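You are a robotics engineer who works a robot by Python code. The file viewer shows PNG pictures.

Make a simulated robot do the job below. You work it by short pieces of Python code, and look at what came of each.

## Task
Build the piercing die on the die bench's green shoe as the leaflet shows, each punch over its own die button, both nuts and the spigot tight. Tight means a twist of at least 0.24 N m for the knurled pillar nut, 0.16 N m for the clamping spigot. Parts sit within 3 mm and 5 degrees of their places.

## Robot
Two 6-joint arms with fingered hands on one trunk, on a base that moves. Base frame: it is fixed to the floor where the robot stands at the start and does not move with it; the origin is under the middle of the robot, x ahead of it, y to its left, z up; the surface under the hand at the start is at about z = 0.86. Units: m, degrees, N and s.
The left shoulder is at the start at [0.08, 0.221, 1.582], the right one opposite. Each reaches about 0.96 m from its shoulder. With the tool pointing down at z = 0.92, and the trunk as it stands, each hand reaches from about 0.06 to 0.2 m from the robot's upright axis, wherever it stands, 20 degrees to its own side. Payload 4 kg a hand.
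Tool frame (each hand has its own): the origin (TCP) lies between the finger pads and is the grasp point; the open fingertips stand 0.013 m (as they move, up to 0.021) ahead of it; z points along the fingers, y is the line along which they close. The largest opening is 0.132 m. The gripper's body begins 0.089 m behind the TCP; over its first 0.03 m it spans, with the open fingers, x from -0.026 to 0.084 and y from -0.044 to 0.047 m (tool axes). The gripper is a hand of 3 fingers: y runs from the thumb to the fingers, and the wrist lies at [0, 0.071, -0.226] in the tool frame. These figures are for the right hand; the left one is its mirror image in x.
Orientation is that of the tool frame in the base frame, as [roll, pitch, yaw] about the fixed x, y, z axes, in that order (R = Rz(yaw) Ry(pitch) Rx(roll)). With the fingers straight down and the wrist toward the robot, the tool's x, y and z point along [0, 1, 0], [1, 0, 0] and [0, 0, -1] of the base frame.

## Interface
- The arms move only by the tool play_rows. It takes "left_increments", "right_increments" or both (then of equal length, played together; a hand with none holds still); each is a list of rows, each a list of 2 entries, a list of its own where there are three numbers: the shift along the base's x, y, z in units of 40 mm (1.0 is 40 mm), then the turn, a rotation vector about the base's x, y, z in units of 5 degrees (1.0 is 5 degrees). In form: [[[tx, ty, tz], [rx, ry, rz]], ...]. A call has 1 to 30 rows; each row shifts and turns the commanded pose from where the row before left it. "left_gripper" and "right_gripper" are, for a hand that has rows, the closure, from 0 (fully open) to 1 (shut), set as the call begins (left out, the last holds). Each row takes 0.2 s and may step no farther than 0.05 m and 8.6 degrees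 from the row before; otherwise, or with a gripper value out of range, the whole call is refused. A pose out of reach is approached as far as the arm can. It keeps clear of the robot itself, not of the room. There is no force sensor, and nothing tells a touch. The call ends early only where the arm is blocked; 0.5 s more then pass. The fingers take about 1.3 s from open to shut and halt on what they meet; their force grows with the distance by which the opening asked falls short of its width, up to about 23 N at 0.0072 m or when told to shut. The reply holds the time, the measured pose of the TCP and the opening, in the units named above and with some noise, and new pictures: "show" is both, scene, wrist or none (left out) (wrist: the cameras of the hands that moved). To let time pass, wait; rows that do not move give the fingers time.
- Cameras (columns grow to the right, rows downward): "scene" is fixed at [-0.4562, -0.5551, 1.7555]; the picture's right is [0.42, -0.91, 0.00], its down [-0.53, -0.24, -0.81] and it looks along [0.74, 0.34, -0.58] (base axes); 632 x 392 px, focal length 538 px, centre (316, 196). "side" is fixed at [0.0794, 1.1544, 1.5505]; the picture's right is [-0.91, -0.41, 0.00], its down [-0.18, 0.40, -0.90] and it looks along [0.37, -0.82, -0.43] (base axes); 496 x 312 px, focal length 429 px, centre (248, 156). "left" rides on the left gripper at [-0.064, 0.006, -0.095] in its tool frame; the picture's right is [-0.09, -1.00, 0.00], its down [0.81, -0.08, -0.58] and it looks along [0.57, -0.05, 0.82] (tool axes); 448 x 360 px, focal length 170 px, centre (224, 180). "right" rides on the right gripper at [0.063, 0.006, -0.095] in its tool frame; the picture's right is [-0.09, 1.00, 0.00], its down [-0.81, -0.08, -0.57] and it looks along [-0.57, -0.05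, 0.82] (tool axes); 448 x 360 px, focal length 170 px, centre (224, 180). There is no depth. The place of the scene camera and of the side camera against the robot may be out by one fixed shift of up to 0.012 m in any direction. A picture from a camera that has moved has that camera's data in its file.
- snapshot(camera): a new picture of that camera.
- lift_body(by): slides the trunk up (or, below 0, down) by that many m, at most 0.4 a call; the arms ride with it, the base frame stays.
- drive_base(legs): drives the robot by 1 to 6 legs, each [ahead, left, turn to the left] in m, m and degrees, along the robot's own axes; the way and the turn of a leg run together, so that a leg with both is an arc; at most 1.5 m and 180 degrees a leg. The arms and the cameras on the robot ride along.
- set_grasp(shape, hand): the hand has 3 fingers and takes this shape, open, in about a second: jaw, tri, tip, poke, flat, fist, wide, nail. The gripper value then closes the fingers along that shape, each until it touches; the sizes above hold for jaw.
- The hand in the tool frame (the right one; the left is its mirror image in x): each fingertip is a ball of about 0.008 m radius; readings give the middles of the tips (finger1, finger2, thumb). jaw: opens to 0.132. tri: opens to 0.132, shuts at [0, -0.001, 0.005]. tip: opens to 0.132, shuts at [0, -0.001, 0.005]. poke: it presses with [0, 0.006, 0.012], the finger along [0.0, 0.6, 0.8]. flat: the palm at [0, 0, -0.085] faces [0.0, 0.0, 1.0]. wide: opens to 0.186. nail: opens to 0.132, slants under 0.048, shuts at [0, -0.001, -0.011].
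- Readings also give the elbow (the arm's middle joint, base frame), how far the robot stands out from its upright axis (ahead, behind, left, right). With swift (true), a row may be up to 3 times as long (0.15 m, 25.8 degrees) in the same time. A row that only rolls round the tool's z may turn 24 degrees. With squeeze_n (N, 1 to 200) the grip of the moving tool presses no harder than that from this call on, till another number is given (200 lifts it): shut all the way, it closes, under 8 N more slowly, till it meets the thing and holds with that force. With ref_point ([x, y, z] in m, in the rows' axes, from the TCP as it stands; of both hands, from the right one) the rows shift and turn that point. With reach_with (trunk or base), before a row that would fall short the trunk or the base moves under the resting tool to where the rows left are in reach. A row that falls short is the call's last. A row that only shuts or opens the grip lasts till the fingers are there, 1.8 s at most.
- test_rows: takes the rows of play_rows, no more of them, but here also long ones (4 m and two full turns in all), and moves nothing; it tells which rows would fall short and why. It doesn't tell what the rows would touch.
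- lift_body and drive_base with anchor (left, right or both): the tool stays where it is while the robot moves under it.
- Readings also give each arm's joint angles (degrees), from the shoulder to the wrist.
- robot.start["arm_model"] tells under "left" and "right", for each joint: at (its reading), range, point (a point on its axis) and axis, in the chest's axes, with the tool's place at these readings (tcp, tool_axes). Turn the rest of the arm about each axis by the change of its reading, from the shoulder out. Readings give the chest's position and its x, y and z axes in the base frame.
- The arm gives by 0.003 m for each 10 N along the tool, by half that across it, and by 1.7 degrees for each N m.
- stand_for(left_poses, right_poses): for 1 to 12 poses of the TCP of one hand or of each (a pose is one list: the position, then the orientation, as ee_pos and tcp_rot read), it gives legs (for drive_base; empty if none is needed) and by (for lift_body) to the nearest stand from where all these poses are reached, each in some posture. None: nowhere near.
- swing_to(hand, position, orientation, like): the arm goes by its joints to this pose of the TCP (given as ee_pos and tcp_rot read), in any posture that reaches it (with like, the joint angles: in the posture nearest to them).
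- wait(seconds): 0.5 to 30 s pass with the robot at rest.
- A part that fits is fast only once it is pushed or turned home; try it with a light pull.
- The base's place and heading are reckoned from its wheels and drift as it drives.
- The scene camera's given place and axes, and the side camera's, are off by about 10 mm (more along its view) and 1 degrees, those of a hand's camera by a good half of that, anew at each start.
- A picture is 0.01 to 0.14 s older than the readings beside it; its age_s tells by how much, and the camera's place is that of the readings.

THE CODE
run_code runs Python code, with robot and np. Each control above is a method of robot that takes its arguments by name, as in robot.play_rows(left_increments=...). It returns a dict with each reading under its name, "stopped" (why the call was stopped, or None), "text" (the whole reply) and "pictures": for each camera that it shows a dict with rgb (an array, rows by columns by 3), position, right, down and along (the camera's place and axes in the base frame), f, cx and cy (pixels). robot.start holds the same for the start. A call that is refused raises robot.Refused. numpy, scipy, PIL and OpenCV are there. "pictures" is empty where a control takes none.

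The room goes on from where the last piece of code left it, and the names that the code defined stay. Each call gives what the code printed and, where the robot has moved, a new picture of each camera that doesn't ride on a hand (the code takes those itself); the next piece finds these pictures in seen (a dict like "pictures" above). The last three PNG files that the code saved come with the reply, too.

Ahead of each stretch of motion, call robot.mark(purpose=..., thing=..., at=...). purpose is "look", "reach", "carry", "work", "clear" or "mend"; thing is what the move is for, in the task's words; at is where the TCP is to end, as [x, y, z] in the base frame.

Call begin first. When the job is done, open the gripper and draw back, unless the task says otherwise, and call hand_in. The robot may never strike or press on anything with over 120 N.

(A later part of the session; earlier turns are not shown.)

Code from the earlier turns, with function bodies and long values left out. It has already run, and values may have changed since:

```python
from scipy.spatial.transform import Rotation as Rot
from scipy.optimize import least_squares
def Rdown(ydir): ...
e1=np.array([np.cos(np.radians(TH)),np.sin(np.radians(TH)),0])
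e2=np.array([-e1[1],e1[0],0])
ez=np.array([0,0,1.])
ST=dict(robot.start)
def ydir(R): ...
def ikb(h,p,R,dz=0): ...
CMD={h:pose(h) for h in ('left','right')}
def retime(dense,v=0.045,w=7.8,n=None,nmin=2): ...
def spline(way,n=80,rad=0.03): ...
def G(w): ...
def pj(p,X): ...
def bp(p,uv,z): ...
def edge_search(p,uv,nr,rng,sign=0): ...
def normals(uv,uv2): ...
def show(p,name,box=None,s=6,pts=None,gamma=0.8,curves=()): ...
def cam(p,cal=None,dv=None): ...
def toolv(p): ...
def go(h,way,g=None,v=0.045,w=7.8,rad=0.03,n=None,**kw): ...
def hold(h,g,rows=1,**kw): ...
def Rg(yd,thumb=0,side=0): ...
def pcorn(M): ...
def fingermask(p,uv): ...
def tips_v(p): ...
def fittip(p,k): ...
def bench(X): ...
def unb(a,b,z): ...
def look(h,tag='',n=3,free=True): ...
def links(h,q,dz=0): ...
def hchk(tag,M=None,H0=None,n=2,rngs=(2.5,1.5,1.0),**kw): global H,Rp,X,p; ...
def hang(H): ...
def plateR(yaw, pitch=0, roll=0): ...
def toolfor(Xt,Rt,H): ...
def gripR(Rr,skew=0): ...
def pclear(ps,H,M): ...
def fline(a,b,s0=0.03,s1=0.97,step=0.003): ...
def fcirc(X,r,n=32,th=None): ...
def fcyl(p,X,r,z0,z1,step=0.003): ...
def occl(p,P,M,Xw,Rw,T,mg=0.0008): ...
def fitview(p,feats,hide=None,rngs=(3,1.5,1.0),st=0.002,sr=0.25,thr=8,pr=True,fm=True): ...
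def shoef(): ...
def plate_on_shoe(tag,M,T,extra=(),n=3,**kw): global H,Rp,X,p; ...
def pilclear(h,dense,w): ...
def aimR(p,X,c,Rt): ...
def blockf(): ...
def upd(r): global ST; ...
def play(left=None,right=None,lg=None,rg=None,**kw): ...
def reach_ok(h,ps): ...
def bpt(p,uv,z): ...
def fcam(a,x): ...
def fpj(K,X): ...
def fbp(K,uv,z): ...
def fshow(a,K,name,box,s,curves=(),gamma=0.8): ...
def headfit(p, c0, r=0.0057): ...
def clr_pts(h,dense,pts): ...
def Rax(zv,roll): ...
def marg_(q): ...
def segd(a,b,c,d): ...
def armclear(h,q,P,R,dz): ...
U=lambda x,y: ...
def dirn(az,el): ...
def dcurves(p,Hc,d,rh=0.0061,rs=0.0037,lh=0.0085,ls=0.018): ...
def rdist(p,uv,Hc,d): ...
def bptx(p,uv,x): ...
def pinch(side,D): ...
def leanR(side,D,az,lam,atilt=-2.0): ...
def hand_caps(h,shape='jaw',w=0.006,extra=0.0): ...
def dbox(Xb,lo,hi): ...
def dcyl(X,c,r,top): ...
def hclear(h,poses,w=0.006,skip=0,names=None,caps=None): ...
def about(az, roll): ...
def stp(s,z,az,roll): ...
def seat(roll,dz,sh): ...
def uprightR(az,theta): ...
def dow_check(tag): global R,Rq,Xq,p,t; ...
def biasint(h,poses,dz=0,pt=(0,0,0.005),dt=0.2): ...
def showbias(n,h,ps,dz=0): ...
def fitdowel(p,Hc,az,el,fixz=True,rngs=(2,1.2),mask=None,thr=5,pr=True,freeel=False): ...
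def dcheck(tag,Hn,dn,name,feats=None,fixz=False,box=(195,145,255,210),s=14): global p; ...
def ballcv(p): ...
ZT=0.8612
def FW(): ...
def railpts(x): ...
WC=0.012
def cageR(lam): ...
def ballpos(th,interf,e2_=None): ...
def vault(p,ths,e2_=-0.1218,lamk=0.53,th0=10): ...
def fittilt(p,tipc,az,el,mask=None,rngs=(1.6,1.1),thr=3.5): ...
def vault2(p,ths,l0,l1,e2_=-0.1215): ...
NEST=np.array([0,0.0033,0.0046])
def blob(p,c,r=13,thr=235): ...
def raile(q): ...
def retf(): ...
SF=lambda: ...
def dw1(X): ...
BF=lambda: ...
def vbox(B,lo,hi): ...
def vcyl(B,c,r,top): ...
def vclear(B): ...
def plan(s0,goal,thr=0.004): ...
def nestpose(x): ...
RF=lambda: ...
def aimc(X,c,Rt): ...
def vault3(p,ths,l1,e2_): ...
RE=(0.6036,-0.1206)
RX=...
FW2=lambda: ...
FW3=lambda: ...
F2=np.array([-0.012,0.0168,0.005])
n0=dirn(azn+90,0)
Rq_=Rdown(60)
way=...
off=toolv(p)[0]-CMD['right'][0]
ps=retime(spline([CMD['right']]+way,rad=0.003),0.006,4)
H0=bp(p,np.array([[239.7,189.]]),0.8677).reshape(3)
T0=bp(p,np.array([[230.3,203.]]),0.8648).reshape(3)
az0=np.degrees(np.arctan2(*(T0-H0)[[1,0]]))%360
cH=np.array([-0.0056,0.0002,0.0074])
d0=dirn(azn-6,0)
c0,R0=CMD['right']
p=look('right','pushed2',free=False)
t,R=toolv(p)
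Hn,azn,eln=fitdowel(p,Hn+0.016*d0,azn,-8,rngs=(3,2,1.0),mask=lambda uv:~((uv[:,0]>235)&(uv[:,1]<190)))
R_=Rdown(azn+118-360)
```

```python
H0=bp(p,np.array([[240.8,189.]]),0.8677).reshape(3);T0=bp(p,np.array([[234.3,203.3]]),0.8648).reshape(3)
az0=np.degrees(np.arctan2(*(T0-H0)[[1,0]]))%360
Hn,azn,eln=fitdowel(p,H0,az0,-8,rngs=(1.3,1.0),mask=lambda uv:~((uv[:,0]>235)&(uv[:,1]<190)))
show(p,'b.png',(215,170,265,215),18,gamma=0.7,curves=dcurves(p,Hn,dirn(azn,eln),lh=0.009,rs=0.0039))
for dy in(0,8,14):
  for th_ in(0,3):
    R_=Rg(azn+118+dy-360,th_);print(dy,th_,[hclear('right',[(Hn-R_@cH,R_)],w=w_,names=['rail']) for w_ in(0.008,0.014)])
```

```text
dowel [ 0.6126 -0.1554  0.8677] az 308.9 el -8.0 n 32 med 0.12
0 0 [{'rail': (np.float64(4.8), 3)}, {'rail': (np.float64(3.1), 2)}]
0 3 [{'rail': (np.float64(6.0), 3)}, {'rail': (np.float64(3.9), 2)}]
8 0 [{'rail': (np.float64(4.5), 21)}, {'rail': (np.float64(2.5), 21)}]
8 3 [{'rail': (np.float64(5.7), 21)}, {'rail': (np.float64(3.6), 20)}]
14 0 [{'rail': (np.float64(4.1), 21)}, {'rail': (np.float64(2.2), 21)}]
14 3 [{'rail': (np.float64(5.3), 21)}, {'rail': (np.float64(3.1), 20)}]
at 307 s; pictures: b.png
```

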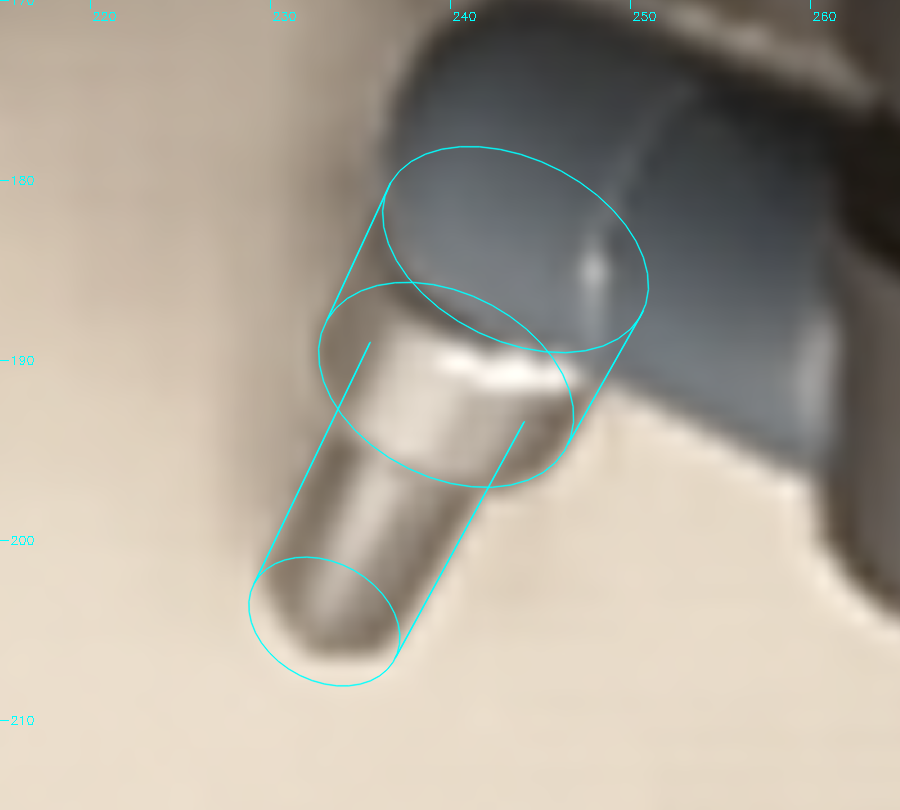

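```python
a0=aimR(p,Hn,cH+[0,0.0003,0.0002],Rg(azn+119-360,1.5));c0,R0=CMD['right']
ps=retime(spline([CMD['right'],(c0-0.002*dirn(azn,0)+[0,0,0.014],R0),(a0[0]+[0,0,0.015],a0[1]),a0],rad=0.005),0.009,5)
if reach_ok('right',ps): play(right=ps,rg=G(0.0145)) if False else play(right=ps)
hold('right',G(0.004),1,squeeze_n=3)
p=look('right','pinch5',free=False);fitview(p,FW3(),st=0.0012,pr=False);t,R=toolv(p)
Hg=t+R@np.array([-0.0055,0.0,0.007]);Hg[2]=0.8677
Hn,azn,eln=fitdowel(p,Hg,azn-2,-8);cH=R.T@(Hn-t);print('head in tool',cH,ST['right_fingertips'])
show(p,'b.png',(190,140,260,210),14,gamma=0.7,curves=dcurves(p,Hn,dirn(azn,eln),lh=0.009,rs=0.0039))
```

```text
right t=308.5 pos [ 0.5336 -0.3226  0.8767] err mm [-1.5 -1.4  0.2] deg [-0.41  0.24 -0.02] w 0.0166 q [  5.1  19.1  54.5 -36.6 -87.1 -66.8] chest z 1.5804
right t=309.8 pos [ 0.5337 -0.3227  0.8768] err mm [-1.4 -1.5  0.3] deg [-0.45  0.15 -0.02] w 0.0053 q [  5.1  19.1  54.6 -36.6 -87.  -66.8] chest z 1.5804
view 150 right tool [ 0.5338 -0.323   0.8764] ydir 68.10 tilt 1.51 off cmd mm [-1.23 -1.79 -0.1 ] deg [-0.43  0.16 -0.12]
dowel [ 0.6115 -0.1564  0.8677] az 309.8 el -8.0 n 39 med 0.27
head in tool [-0.006  -0.0013  0.0081] [[0.0124, 0.0076, 0.0035], [-0.0128, 0.0118, 0.0047], [0.0, -0.0108, 0.0037]]
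at 310 s; pictures: scene, side, b.png
```

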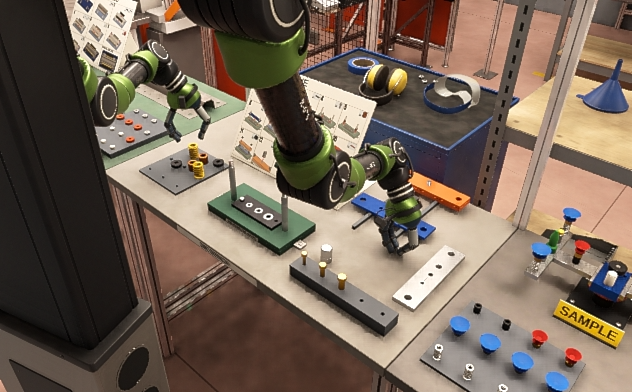

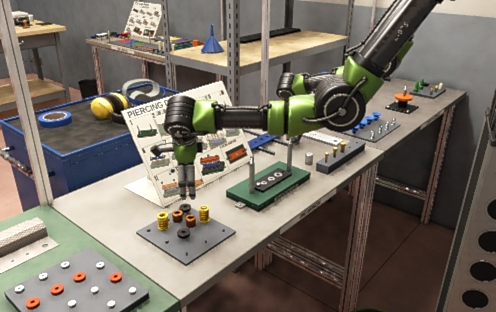

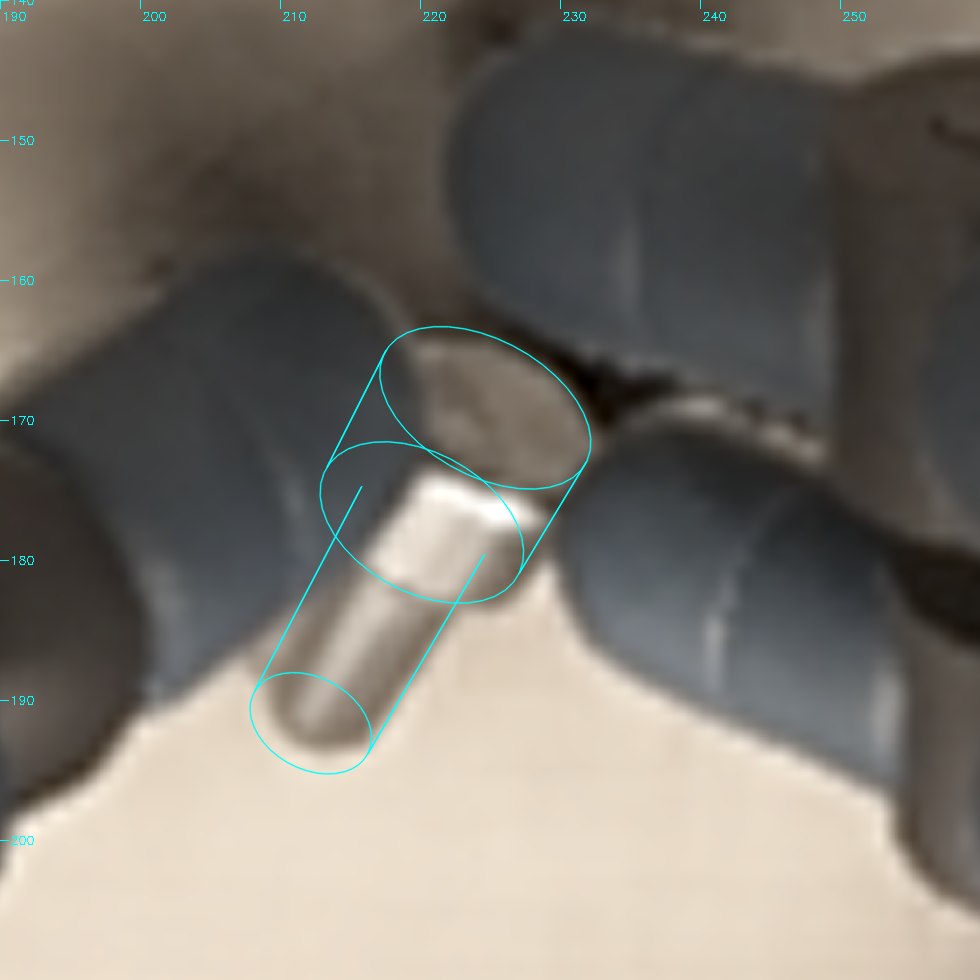

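```python
yd0=ydir(toolv(p)[1]);dyaw=343.2-azn
cH2=cH+[0,0,-0.0012]
way=[aimR(p,unb(a,b,0.8677),cH2,Rg(yd0+dyaw*f,1.0)) for a,b,f in((0.595,-0.152,0.15),(0.574,-0.143,0.55),(0.572,-0.122,1),(0.577,RE[1]-0.0003,1))]
ps=retime(spline([CMD['right']]+way,rad=0.012),0.008,5);off=toolv(p)[0]-CMD['right'][0]
print(len(ps),hclear('right',[(a+off,b) for a,b in ps],w=0.008,names=['rail'],caps=hand_caps('right',w=0.008)+[(cH+0.019*(R.T@dirn(azn,-8)),0.004)]))
if reach_ok('right',ps):
    play(right=ps)
    p=look('right','at rail5',free=False);fitview(p,FW3(),st=0.0008);t,R=toolv(p);print(bench(t))
    Hg=t+R@cH;Hg[2]=0.8677
    Hn,azn,eln=fitdowel(p,Hg,343.5,-8)
    print('head in tool',R.T@(Hn-t),'tip',bench(Hn+0.0213*dirn(azn,eln)))
    show(p,'a.png',(195,155,245,215),18,gamma=0.8,curves=dcurves(p,Hn,dirn(azn,eln),lh=0.009,rs=0.0039)+[pj(p,railpts(RX)[[0,1,3,2]])])
```

```text
11 {'rail': (np.float64(1.6), 20)}
right t=312.5 pos [ 0.5097 -0.2828  0.8763] err mm [-1.7 -2.2  0.9] deg [-0.43 -0.23 -0.06] w 0.0051 q [ -0.5   7.7  70.1 -40.1 -73.5 -90.7] chest z 1.5804
view 151 right tool [ 0.5107 -0.282   0.8758] ydir 101.56 tilt 1.00 off cmd mm [-0.71 -1.43  0.4 ] deg [-0.46 -0.15 -0.1 ]
fitview d mm [ 0.07  0.33 -0.5 ] +- [0.33 0.38 0.21] deg [-0.04  0.22  0.02] | per feat (n,mean,med): [(28, 0.42, 0.43), (16, -0.16, 0.19), (18, -0.12, 0.29), (19, 0.07, 0.04), (8, -0.02, 0.19), (22, -0.02, 0.12), (32, -0.08, 0.42), (6, 0.06, 0.09)]
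[ 0.57   -0.1224  0.875 ]
dowel [ 0.575  -0.1215  0.8677] az 342.6 el -8.0 n 34 med 0.23
head in tool [-0.0049 -0.0018  0.0072] tip [ 0.5961 -0.1218  0.8647]
at 312 s; pictures: scene, side, a.png
```

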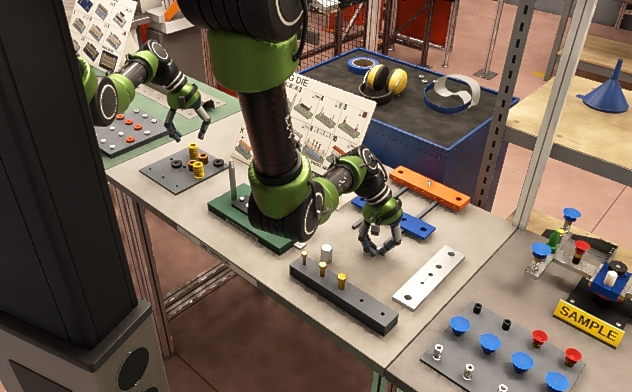

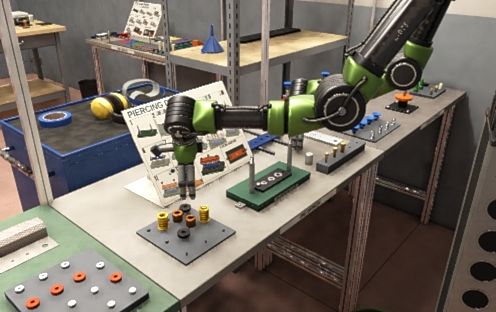

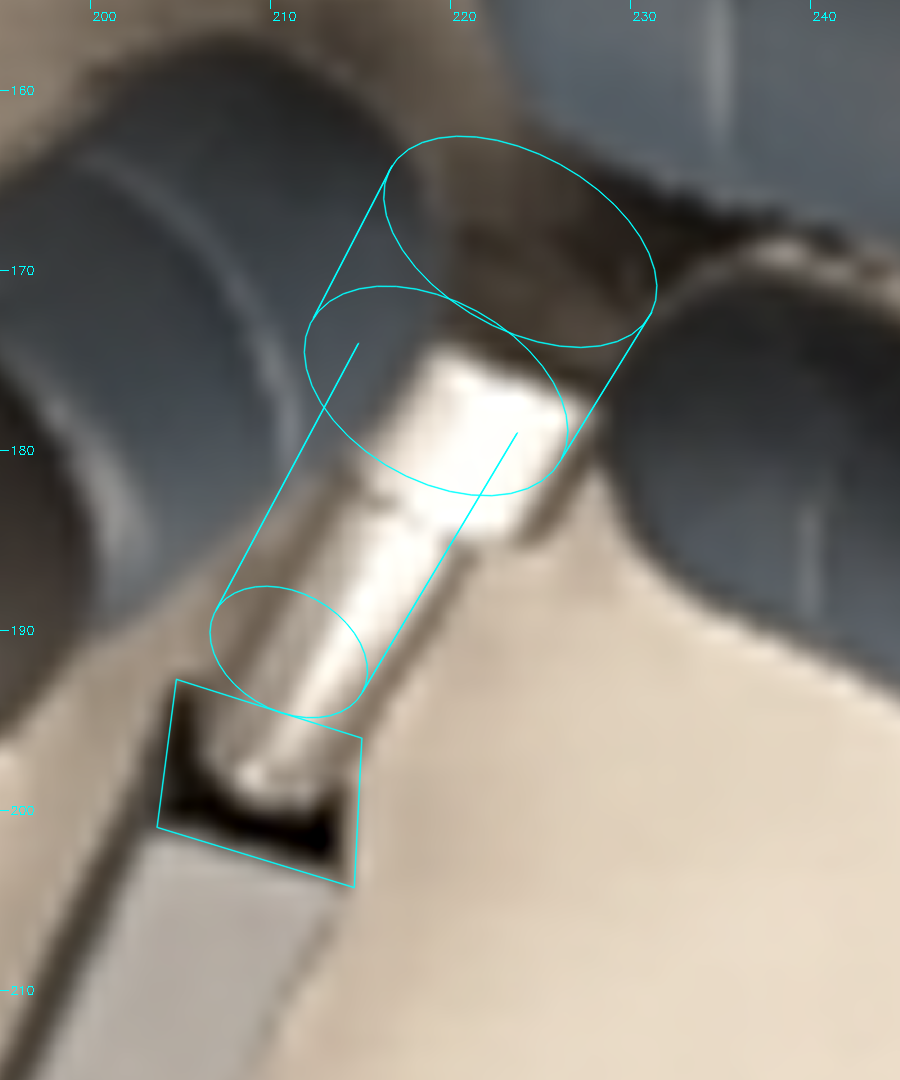

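```python
def cageR2(lam,psi=17): return Rot.from_rotvec(e2*np.radians(lam)).as_matrix()@Rot.from_rotvec(e1*np.radians(psi)).as_matrix()@Rdown(111.3)
F1=np.array([0.012,0.0133,0.005])
def lamof(th): return np.interp(th,[13,30,53,70,85],[-11,0,12,19,20])
for th in(13,21,30,40,53,62,70,85):
    X_=ballpos(th,0.002,RE[1]);R_=cageR2(lamof(th));t_=X_-R_@F1
    u=R_.T@dirn(343.2,-min(th+3,90));d_=np.array([0,.755,.656]);tt_=np.array([0,-.656,.755])
    print(th,'T h %.1f'%(((t_+R_@np.array([0,-0.015,0.004]))[2]-ZT)*1e3),'nail %.1f'%(4*abs(u[0])+8*u@d_+5*u@tt_),hclear('right',[(t_,R_)],w=0.012,names=['rail','table','white','blue']),np.round(ikb('right',t_,R_)))
```

```text
13 T h 12.5 nail 4.6 {'rail': (np.float64(2.3), 36), 'table': (np.float64(2.9), 0)} [   8.    0.   78.  -27.  -48. -102.]
21 T h 13.9 nail 4.9 {'rail': (np.float64(2.2), 36), 'table': (np.float64(5.1), 36)} [   9.    3.   76.  -24.  -54. -106.]
30 T h 15.5 nail 5.2 {'rail': (np.float64(2.2), 36), 'table': (np.float64(6.7), 36)} [   9.    7.   73.  -21.  -60. -109.]
40 T h 17.5 nail 5.6 {'rail': (np.float64(2.9), 36), 'table': (np.float64(8.7), 36)} [  10.   11.   69.  -19.  -64. -112.]
53 T h 19.1 nail 6.1 {'rail': (np.float64(3.8), 36), 'table': (np.float64(10.3), 36)} [  10.   16.   62.  -18.  -69. -114.]
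62 T h 19.9 nail 6.5 {'rail': (np.float64(4.4), 36), 'table': (np.float64(11.0), 36)} [  10.   20.   56.  -17.  -71. -115.]
70 T h 20.0 nail 6.7 {'rail': (np.float64(4.4), 36), 'table': (np.float64(11.1), 36), 'blue': (np.float64(28.5), 47)} [  11.   24.   50.  -16.  -71. -116.]
85 T h 20.7 nail 7.3 {'rail': (np.float64(4.9), 36), 'table': (np.float64(11.8), 36), 'blue': (np.float64(23.1), 47)} [  11.   27.   46.  -16.  -71. -116.]
at 312 s; pictures: none, as the robot has not moved
```

```python
def cageR2(lam,psi=20): return Rot.from_rotvec(e2*np.radians(lam)).as_matrix()@Rot.from_rotvec(e1*np.radians(psi)).as_matrix()@Rdown(107.5)
def lamof(th): return np.interp(th,[13,30,53,70,85],[-13,-2,11,18,19])
for th in(13,21,30,53,85):
    X_=ballpos(th,0.002,RE[1]);R_=cageR2(lamof(th));t_=X_-R_@F1
    u=R_.T@dirn(343.2,-min(th+3,90))
    print(th,'nail %.1f'%(4*abs(u[0])+8*u@d_+5*u@tt_),hclear('right',[(t_,R_)],w=0.012,names=['rail','table']),np.round(ikb('right',t_,R_)))
t,R=toolv(p);print('F1 now',bench(t+R@F1))
m0=aimR(p,unb(0.5575,RE[1]+0.001,0.8722),F1,cageR2(-7,8))
m1=aimR(p,unb(0.5635,RE[1]-0.0005,0.8722),F1,cageR2(-13));m2=aimR(p,ballpos(13,0.0016,RE[1]-0.0008),F1,cageR2(-13))
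ps=retime(spline([CMD['right'],m0,m1,m2],rad=0.003),0.004,5)
off=t-CMD['right'][0];print(len(ps),hclear('right',[(a+off,b) for a,b in ps],w=0.012,names=['rail','table']))
robot.mark(purpose='mend',thing='headed dowel: tip it upright against the rail',at=[float(x) for x in m2[0]])
if reach_ok('right',ps): play(right=ps,rg=G(WC),squeeze_n=200)
p=look('right','in corner5',free=False);fitview(p,FW3(),st=0.0007)
t,R=toolv(p);print('F1',bench(t+R@F1),fittip(p,0))
Hn,azn,eln=fitdowel(p,unb(0.5815,RE[1]-0.0008,0.8679),344,-8.5,rngs=(1.8,1.0),mask=lambda uv:~((uv[:,0]>229)&(uv[:,1]<163)))
print('tip',bench(Hn+0.0213*dirn(azn,eln)),'face',bench(Hn-0.0045*dirn(azn,eln)))
show(p,'a.png',(200,140,255,195),18,gamma=0.6,curves=dcurves(p,Hn,dirn(azn,eln),lh=0.009,rs=0.0039)+[pj(p,railpts(RX)[[0,1,3,2]])])
```

```text
13 nail 4.9 {'table': (np.float64(2.9), 0), 'rail': (np.float64(3.9), 36)} [  10.   -1.   78.  -24.  -47. -100.]
21 nail 5.1 {'rail': (np.float64(3.7), 36), 'table': (np.float64(4.5), 36)} [  10.    2.   77.  -21.  -53. -104.]
30 nail 5.4 {'rail': (np.float64(3.6), 36), 'table': (np.float64(6.2), 36)} [  11.    6.   74.  -19.  -59. -107.]
53 nail 6.1 {'rail': (np.float64(4.6), 36), 'table': (np.float64(9.6), 36)} [  12.   16.   62.  -16.  -69. -112.]
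85 nail 7.1 {'rail': (np.float64(5.6), 36), 'table': (np.float64(11.3), 36)} [  12.   26.   46.  -15.  -72. -113.]
F1 now [ 0.553  -0.1163  0.8703]
9 {'table': (np.float64(1.0), 36), 'rail': (np.float64(4.7), 36)}
right t=315.0 pos [ 0.5249 -0.2921  0.8788] err mm [-1.1 -2.2 -0.6] deg [-0.27  0.03 -0.48] w 0.0119 q [  10.8   -1.5   79.8  -23.5  -47.2 -101.1] chest z 1.5804
view 152 right tool [ 0.5252 -0.2916  0.8796] ydir 111.15 tilt 23.79 off cmd mm [-0.8  -1.67  0.17] deg [-0.31  0.05 -0.57]
fitview d mm [ 0.11  0.72 -0.61] +- [0.29 0.37 0.31] deg [ 0.08 -0.04 -0.11] | per feat (n,mean,med): [(33, -0.01, 0.12), (7, 0.0, 0.11), (18, -0.11, 0.12), (15, 0.08, 0.13), (7, 0.03, 0.09)]
F1 [ 0.5709 -0.121   0.872 ] [0.0141 0.0046]
dowel [ 0.5816 -0.1207  0.8679] az 338.6 el -8.5 n 37 med 0.16
tip [ 0.6026 -0.1224  0.8648] face [ 0.5771 -0.1204  0.8686]
at 315 s; pictures: scene, side, a.png
```

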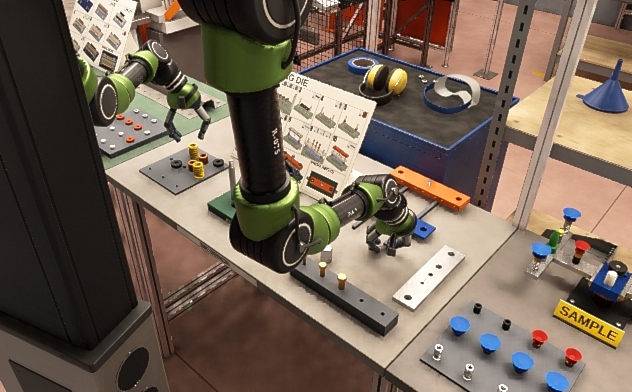

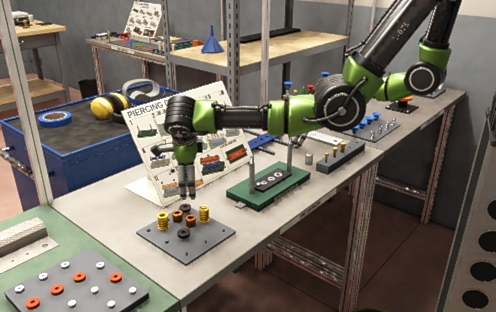

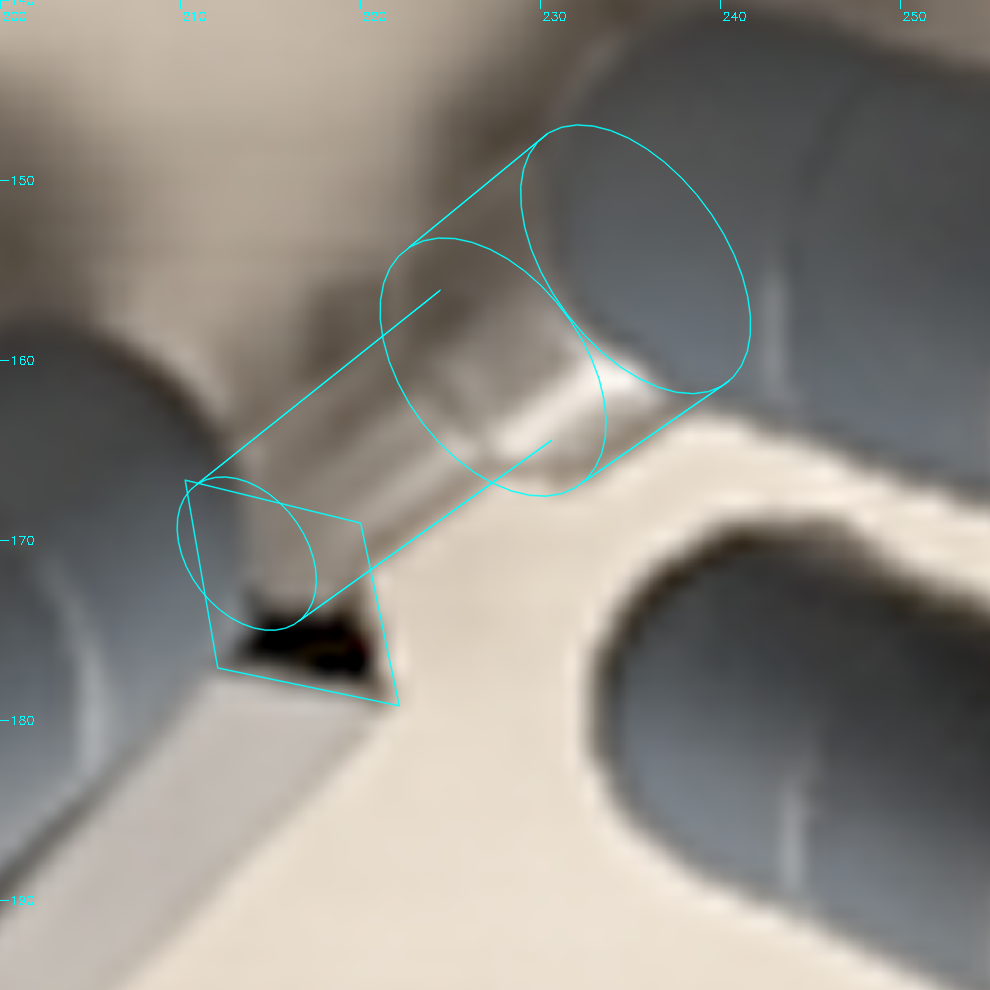

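```python
import inspect
print(np.round(bench(toolv(p)[0]+toolv(p)[1]@F1),4), np.round(bench(ballpos(13,0.0018,-0.1218)),4))
ths=[15,21,29,38,46,51,53];its=[0.0018,0.002,0.0022,0.0024,0.0024,0.0024,0.0024];e2s=[-0.1214,-0.1217,-0.122,-0.1222,-0.1224,-0.1224,-0.1224]
ps=[aimR(p,ballpos(t,i,e),F1,cageR2(lamof(t))) for t,i,e in zip(ths,its,e2s)]
for t,q in zip(ths,ps):print(t,np.round(bench(q[0]),4))
print(reach_ok('right',ps), hclear('right',ps,w=WC))
```

```text
[ 0.5709 -0.121   0.872 ] [ 0.5706 -0.1218  0.8719]
15 [ 0.5874 -0.1259  0.88  ]
21 [ 0.5888 -0.1262  0.8817]
29 [ 0.591  -0.1265  0.8839]
38 [ 0.594  -0.1267  0.8863]
46 [ 0.5969 -0.1269  0.888 ]
51 [ 0.5989 -0.1269  0.8888]
53 [ 0.5997 -0.1269  0.8891]
True {'rail': (np.float64(3.4), 36), 'table': (np.float64(3.7), 36)}
at 315 s; pictures: scene, side
```

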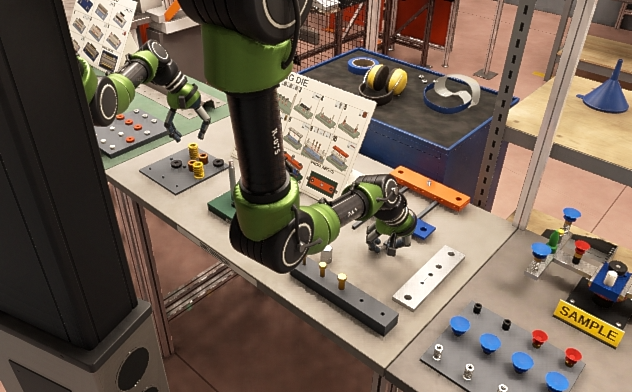

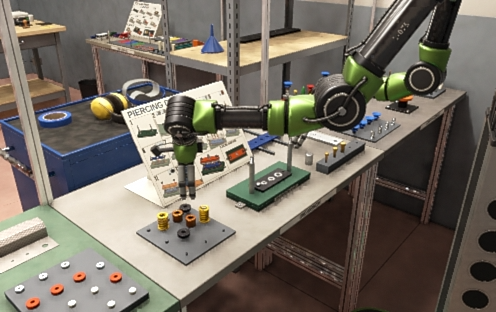

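```python
robot.mark(purpose='mend',thing='headed dowel',at=[float(x) for x in ps[-1][0]])
play(right=ps)
p=look('right','vault53');fitview(p,FW3())
t,R=toolv(p);f=t+R@F1;print('finger',np.round(bench(f),4),'want',np.round(bench(ballpos(53,0.0024,-0.1224)),4))
tipc=unb(RE[0]-0.0022,-0.1224,ZT+0.0017)
H,d=fittilt(p,tipc,343.2,-53)
c=pj(p,H[None])[0];box=(int(c[0])-45,int(c[1])-36,int(c[0])+45,int(c[1])+36)
show(p,'a.png',box,12)
```

```text
right t=317.0 pos [ 0.5371 -0.2965  0.8907] err mm [-0.4 -1.8  1.6] deg [-0.16 -0.14 -0.41] w 0.0124 q [  12.4   15.    64.3  -15.1  -69.8 -113.5] chest z 1.5804
view 153 right tool [ 0.5376 -0.2958  0.8907] ydir 106.16 tilt 22.95 off cmd mm [ 0.11 -1.16  1.54] deg [-0.2  -0.12 -0.42]
fitview d mm [-0.64  0.67 -1.87] +- [0.44 0.46 0.29] deg [-0.01 -0.07 -0.07] | per feat (n,mean,med): [(43, 0.01, 0.09), (3, -0.07, 0.14), (19, 0.02, 0.12), (16, -0.0, 0.01), (4, 0.0, 0.53)]
finger [ 0.5818 -0.1219  0.889 ] want [ 0.5817 -0.1224  0.8889]
head [ 0.5877 -0.1224  0.8807] dir [ 0.61   0.001 -0.792] el 52.4 26
at 317 s; pictures: scene, side, a.png
```

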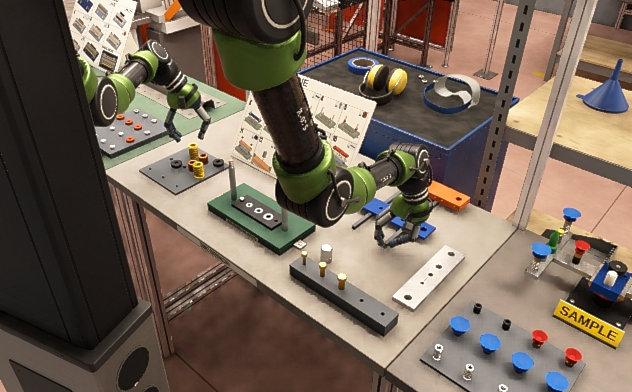

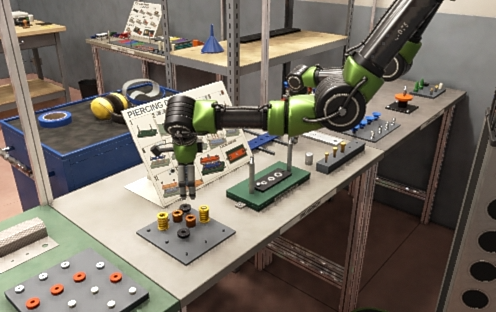

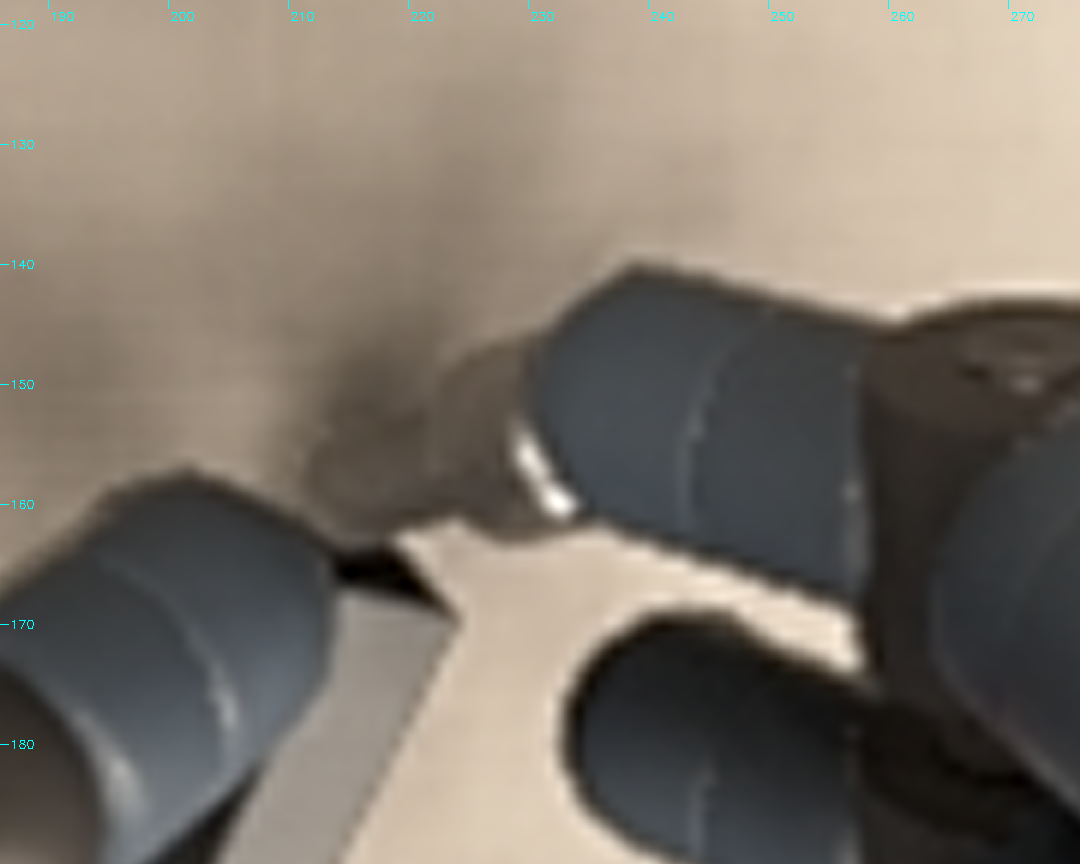

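```python
def dcv2(p,tip,d):
    u=np.cross(d,e2);u/=np.linalg.norm(u);v=np.cross(d,u);a=np.linspace(0,2*np.pi,40);cv=[]
    for s,r in((0,0.0029),(0.001,0.0039),(0.0168,0.0039),(0.0172,0.0061),(0.0248,0.0061)):
        cv.append(pj(p,tip-s*d+r*(np.outer(np.cos(a),u)+np.outer(np.sin(a),v))))
    return cv
show(p,'a.png',box,12,curves=dcv2(p,tipc,d)+[pj(p,np.array(RX))] if False else dcv2(p,tipc,d),gamma=0.6)
```

```text
at 317 s; pictures: a.png
```

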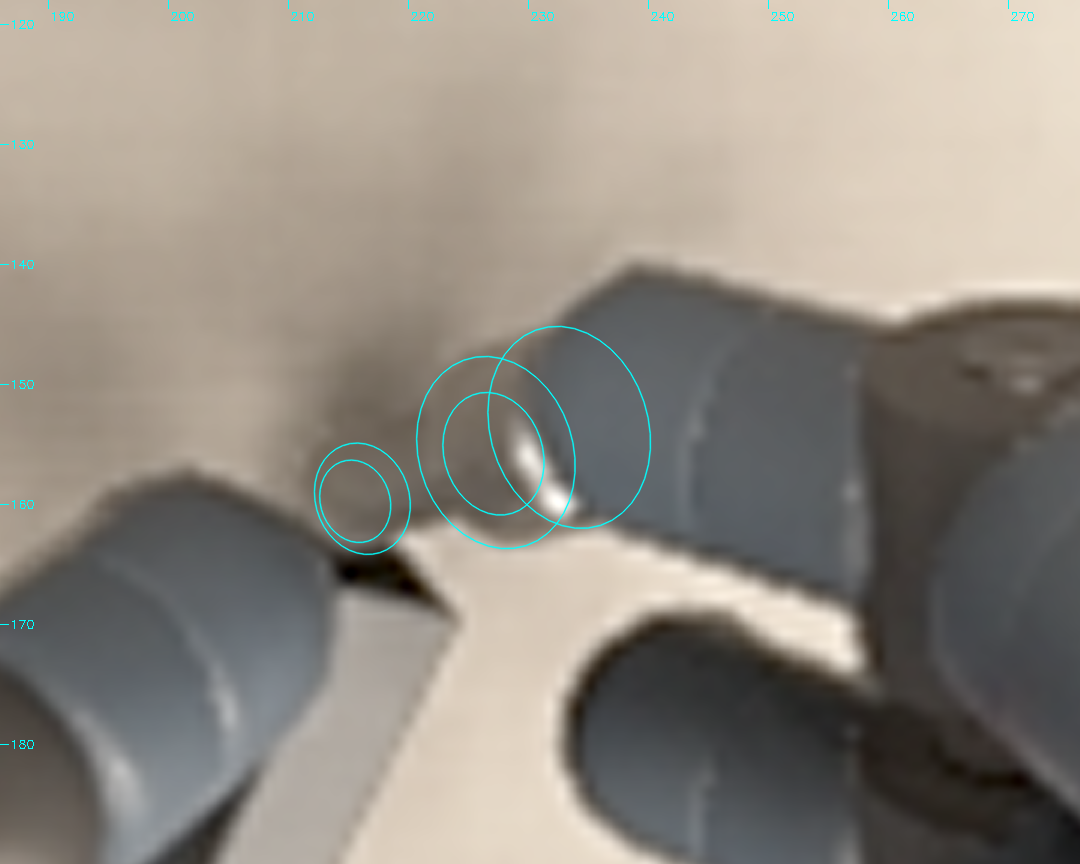

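```python
ths=[59,66,72,77,81,83,83.5];its=[0.0024,0.0023,0.0022,0.002,0.0016,0.0012,0.0008]
ps=[aimR(p,ballpos(t,i,-0.1226),F1,cageR2(lamof(t))) for t,i in zip(ths,its)]
ps+=[(ps[-1][0]+[0,0,0.003],ps[-1][1]),(ps[-1][0]+[0,0,0.006],ps[-1][1])]
assert reach_ok('right',ps);print(hclear('right',ps,w=WC))
robot.mark(purpose='mend',thing='headed dowel',at=[float(x) for x in ps[-1][0]])
play(right=ps)
p=look('right','vault_up');fitview(p,FW3())
t,R=toolv(p);f=t+R@F1;print('finger',np.round(bench(f),4))
tipc=unb(RE[0]-0.0042,-0.1224,ZT)
c=pj(p,(tipc+[0,0,0.015])[None])[0];box=(int(c[0])-45,int(c[1])-36,int(c[0])+45,int(c[1])+36)
show(p,'a.png',box,12);show(p,'b.png',box,12,curves=dcv2(p,tipc,-ez+1e-4*e1),gamma=0.6)
```

```text
{'rail': (np.float64(5.9), 36), 'table': (np.float64(10.1), 36), 'blue': (np.float64(25.6), 47)}
right t=319.3 pos [ 0.5491 -0.3008  0.9009] err mm [-1.7 -1.3  1.7] deg [-0.29 -0.28 -0.27] w 0.0115 q [  12.7   23.7   52.4  -14.4  -74.3 -115.1] chest z 1.5807
view 154 right tool [ 0.55   -0.3009  0.9   ] ydir 103.09 tilt 27.16 off cmd mm [-0.86 -1.48  0.8 ] deg [-0.33 -0.26 -0.24]
fitview d mm [-0.15  0.13 -0.51] +- [0.48 0.51 0.26] deg [0.1  0.09 0.01] | per feat (n,mean,med): [(23, -0.03, 0.39), (3, -0.08, 0.12), (19, -0.04, 0.13), (12, 0.08, 0.1), (6, -0.05, 0.38)]
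finger [ 0.5955 -0.1235  0.9021]
at 319 s; pictures: scene, side, a.png, b.png
```

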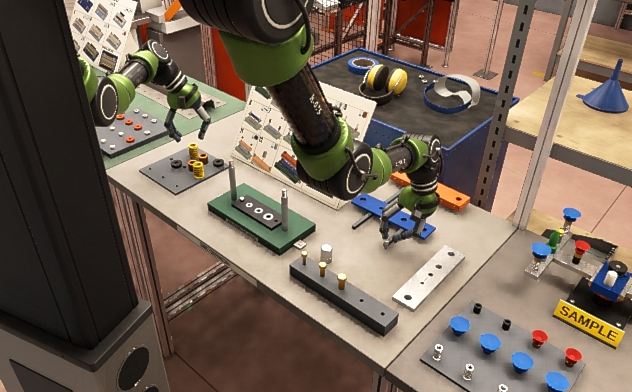

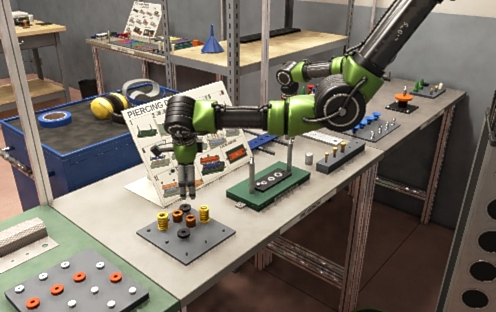

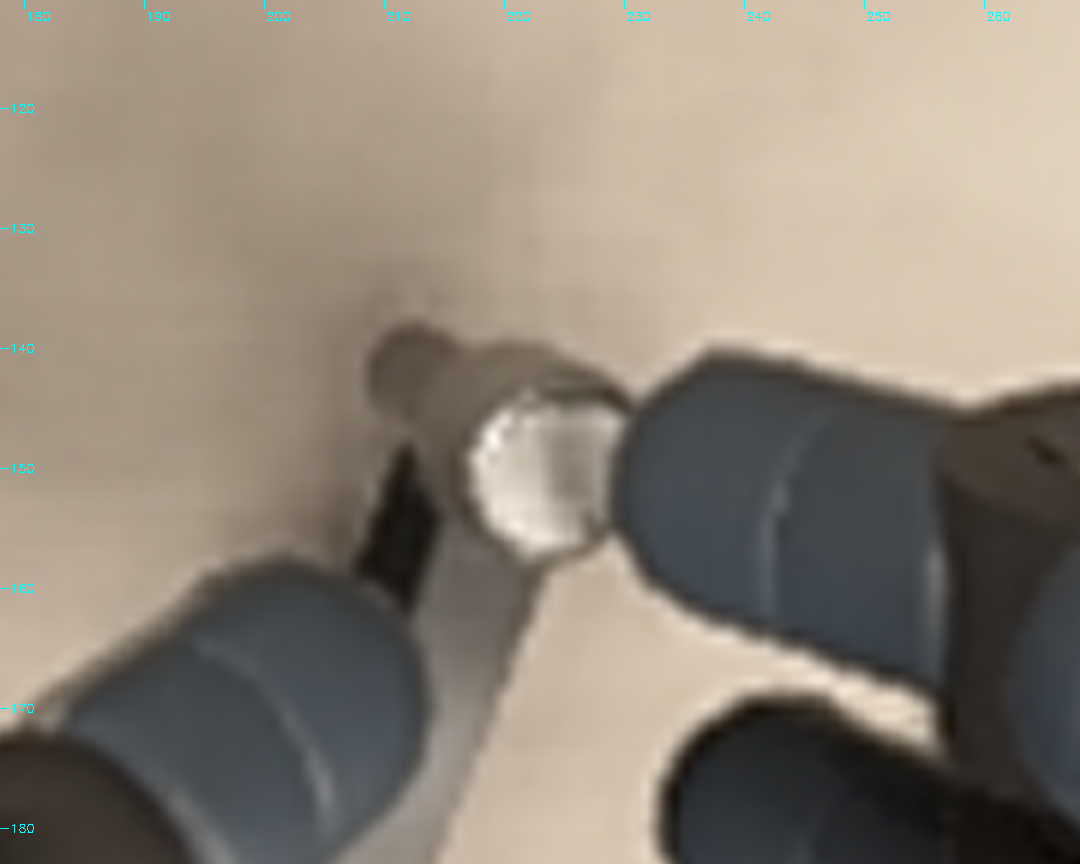

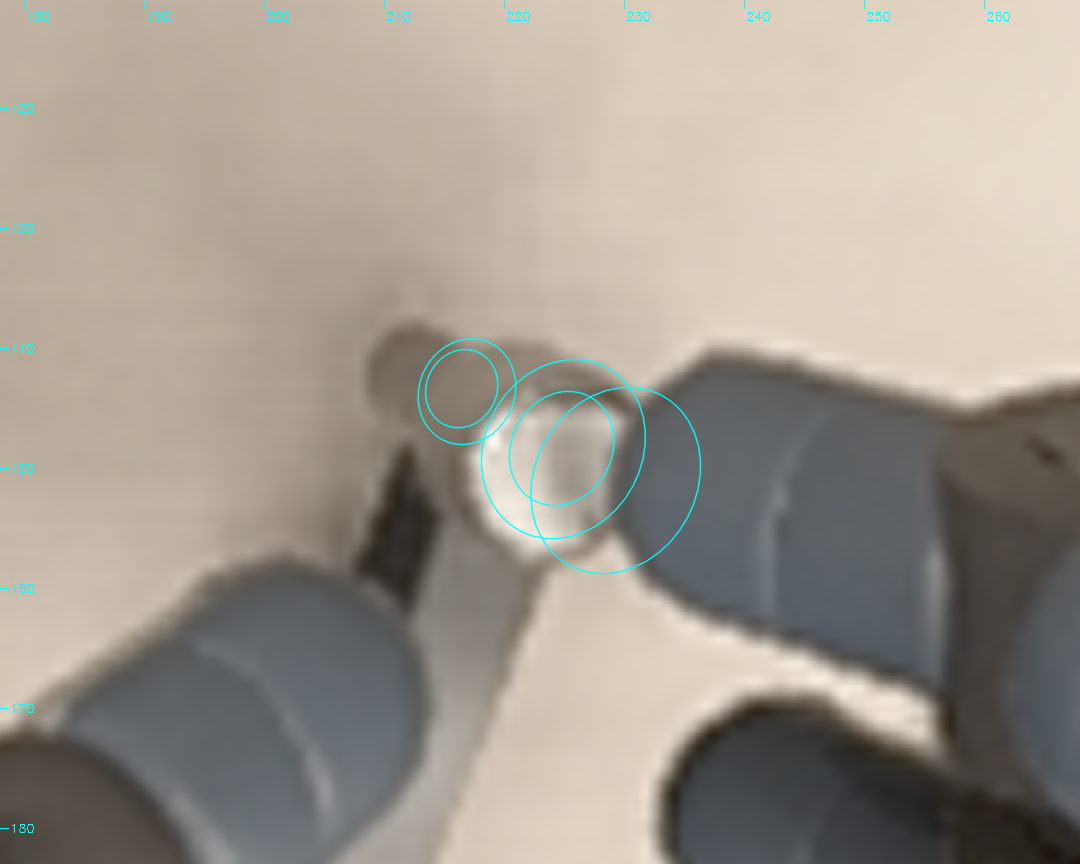

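```python
def fitstand(p,x0,rngs=(2.0,1.2),top=0.0248,show_=True):
    x=np.array(x0[:2],float)
    def model(x):
        o=cam(p)[0];c=np.r_[x,ZT];v=(o-c)[:2];v/=np.linalg.norm(v);a0=np.arctan2(v[1],v[0]);P=[];T=[]
        def add(z,r,aa):
            for a in aa:P.append(c+[r*np.cos(a0+a),r*np.sin(a0+a),z]);T.append([-np.sin(a0+a),np.cos(a0+a),0])
        add(0.001,0.0039,np.linspace(-1.4,1.4,11));add(top,0.0061,np.linspace(1.75,4.53,15))
        for sg in(1,-1):
            for z in np.linspace(0.018,0.024,4):P.append(c+[0.0061*np.cos(a0+sg*1.5),0.0061*np.sin(a0+sg*1.5),z]);T.append([0,0,1])
        return np.array(P),np.array(T,float)
    for rng in rngs:
        P,T=model(x);uv=pj(p,P);nr=normals(uv,pj(p,P+1e-4*T));e,m,ok=edge_search(p,uv,nr,rng);ok&=(m>3.5)&~fingermask(p,uv)
        s=least_squares(lambda y:np.sum((pj(p,model(y)[0][ok])-e[ok])*nr[ok],1),x,loss='cauchy',f_scale=0.4,x_scale=0.001);x=s.x
    print('foot',np.round(bench(np.r_[x,ZT]),4),ok.sum(),np.round(s.fun,1));return np.r_[x,ZT],e[ok]
f0=bp(p,(212.5,142.3),ZT+0.001);print(bench(f0), bench(bp(p,(224.2,150.6),ZT+0.0253)))
foot,e=fitstand(p,f0)
show(p,'b.png',box,12,pts=e,curves=dcv2(p,foot,-ez+1e-4*e1),gamma=0.6)
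```

```text
[ 0.5996 -0.1269  0.8622] [ 0.6002 -0.1272  0.8865]
foot [ 0.5994 -0.1267  0.8612] 21 [-0.6 -0.2 -0.1 -0.1 -0.  -0.   0.1 -0.1  0.   0.2  0.  -0.1 -0.6 -0.7 -0.6 -0.5 -0.6  0.1  0.3  0.1 -0.1]
at 319 s; pictures: b.png
```

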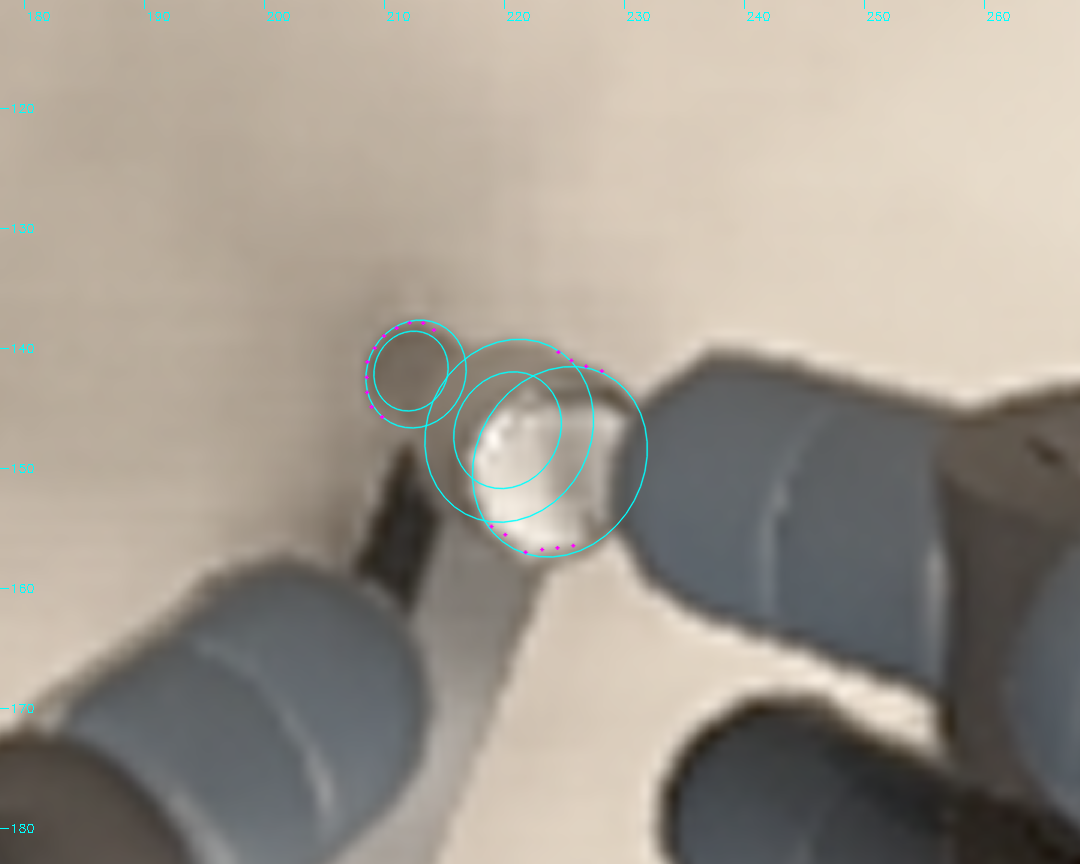

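```python
foot=unb(0.5996,-0.1268,ZT)
Rt=Rg(111.3,2.5)
hov=aimR(p,foot+[0,0,0.0215+0.0165],NEST,Rt);low=aimR(p,foot+[0,0,0.0215+0.006],NEST,Rt)
ps=retime(spline([CMD['right'],(hov[0]+[0,0,0.004],hov[1])],rad=0.005),0.02,7.5)
ps+=[hov,hov]
print(len(ps),reach_ok('right',ps+[low]),hclear('right',ps+[aimR(p,foot+[0,0,0.0215],NEST,Rt)],w=0.018))
# clearance of balls to the head along the path
t0,R0=toolv(p);c0,Rc0=CMD['right']
for q in ps:
    t=q[0]+(t0-c0);R=q[1]@Rc0.T@R0
    print([np.round((t+R@np.array(c)-foot-[0,0,0.0258])*1e3,1) for c in([0.012,0.016,0.005],[-0.012,0.016,0.005],[0,-0.016,0.004])])
```

```text
8 True {'rail': (np.float64(5.6), 18), 'table': (np.float64(12.0), 36)}
[array([-4.7,  6.9, 16.3]), array([18.4, 13.5, 14.5]), array([ 14. , -18.4,   2.9])]
[array([-6.9,  7.2, 16.3]), array([16. , 14.2, 14.9]), array([ 12.8, -18.5,   5.3])]
[array([-9.9,  7.5, 16.3]), array([12.9, 15. , 15.4]), array([ 11. , -18.5,   8.6])]
[array([-12.8,   7.6,  16.3]), array([ 9.9, 15.6, 15.8]), array([  9.1, -18.3,  12.1])]
[array([-14.8,   7.5,  16.3]), array([ 7.7, 16. , 16.2]), array([  7.7, -18.1,  14.7])]
[array([-15.8,   7.5,  16.4]), array([ 6.6, 16.2, 16.4]), array([  7., -18.,  16.])]
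[array([-15.8,   7.5,  12.4]), array([ 6.6, 16.2, 12.4]), array([  7., -18.,  12.])]
[array([-15.8,   7.5,  12.4]), array([ 6.6, 16.2, 12.4]), array([  7., -18.,  12.])]
at 319 s; pictures: scene, side
```

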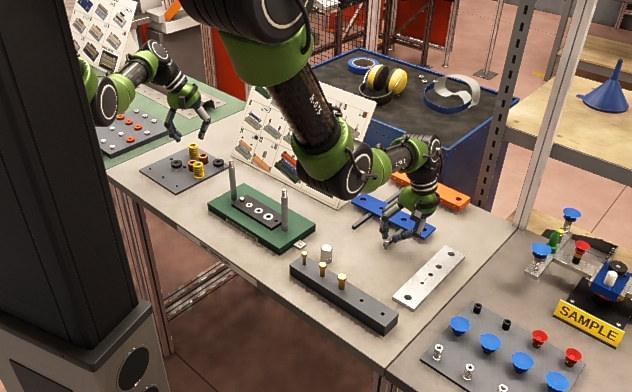

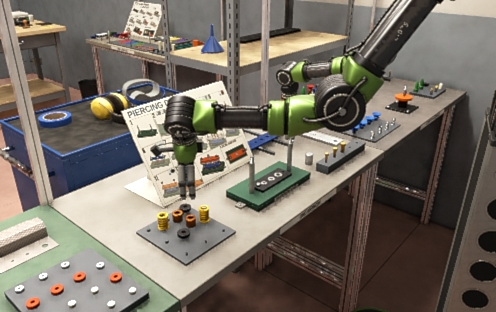

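```python
fin=aimR(p,foot+[0,0,0.0215],NEST,Rt)
ps=ps[:7]+[low,fin]
robot.mark(purpose='reach',thing='headed dowel',at=[float(x) for x in fin[0]])
play(right=ps,rg=G(0.018))
p=look('right','nest');fitview(p,FW3())
t,R=toolv(p)
foot2,e=fitstand(p,foot)
print('head in tool',np.round(R.T@(foot2+[0,0,0.0215]-t)*1e3,1),'want',NEST)
print([np.round(R.T@(c-t)*1e3,1) for c in tips_v(p)])
c=pj(p,(foot+[0,0,0.015])[None])[0];box=(int(c[0])-45,int(c[1])-36,int(c[0])+45,int(c[1])+36)
show(p,'b.png',box,12,pts=e,curves=dcv2(p,foot2,-ez+1e-4*e1)+ballcv(p),gamma=0.6)
```

```text
right t=321.7 pos [ 0.539  -0.2983  0.8873] err mm [-0.9 -1.7  0.5] deg [-0.03 -0.33 -0.39] w 0.0176 q [   2.9   10.6   68.7  -37.1  -66.8 -102.7] chest z 1.5807
view 155 right tool [ 0.5398 -0.2981  0.887 ] ydir 111.00 tilt 2.62 off cmd mm [-0.07 -1.52  0.17] deg [-0.02 -0.31 -0.48]
fitview d mm [ 0.36  0.12 -0.09] +- [0.39 0.42 0.22] deg [-0.03  0.36  0.26] | per feat (n,mean,med): [(22, 0.25, 0.27), (10, -0.41, 0.53), (17, -0.07, 0.15), (18, 0.08, 0.1), (2, -1.4, 1.4), (21, 0.12, 0.13), (19, 0.18, 0.63), (14, 0.11, 0.14)]
foot [ 0.5997 -0.1268  0.8612] 29 [ 0.8 -0.4 -0.4 -0.4  0.  -0.2 -0.1 -0.1  0.2  0.1 -0.2 -0.4 -0.4 -0.2 -0.2  0.  -0.1  0.   0.1 -0.  -0.  -0.  -0.4 -0.6 -0.8 -0.5  0.7  0.2  1.1]
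head in tool [0.6 3.5 4. ] want [0.     0.0033 0.0046]
[array([12.6, 16.8,  5.2]), array([-11.7,  17.2,   5.3]), array([  0.2, -17.6,   4.1])]
at 322 s; pictures: scene, side, b.png
```

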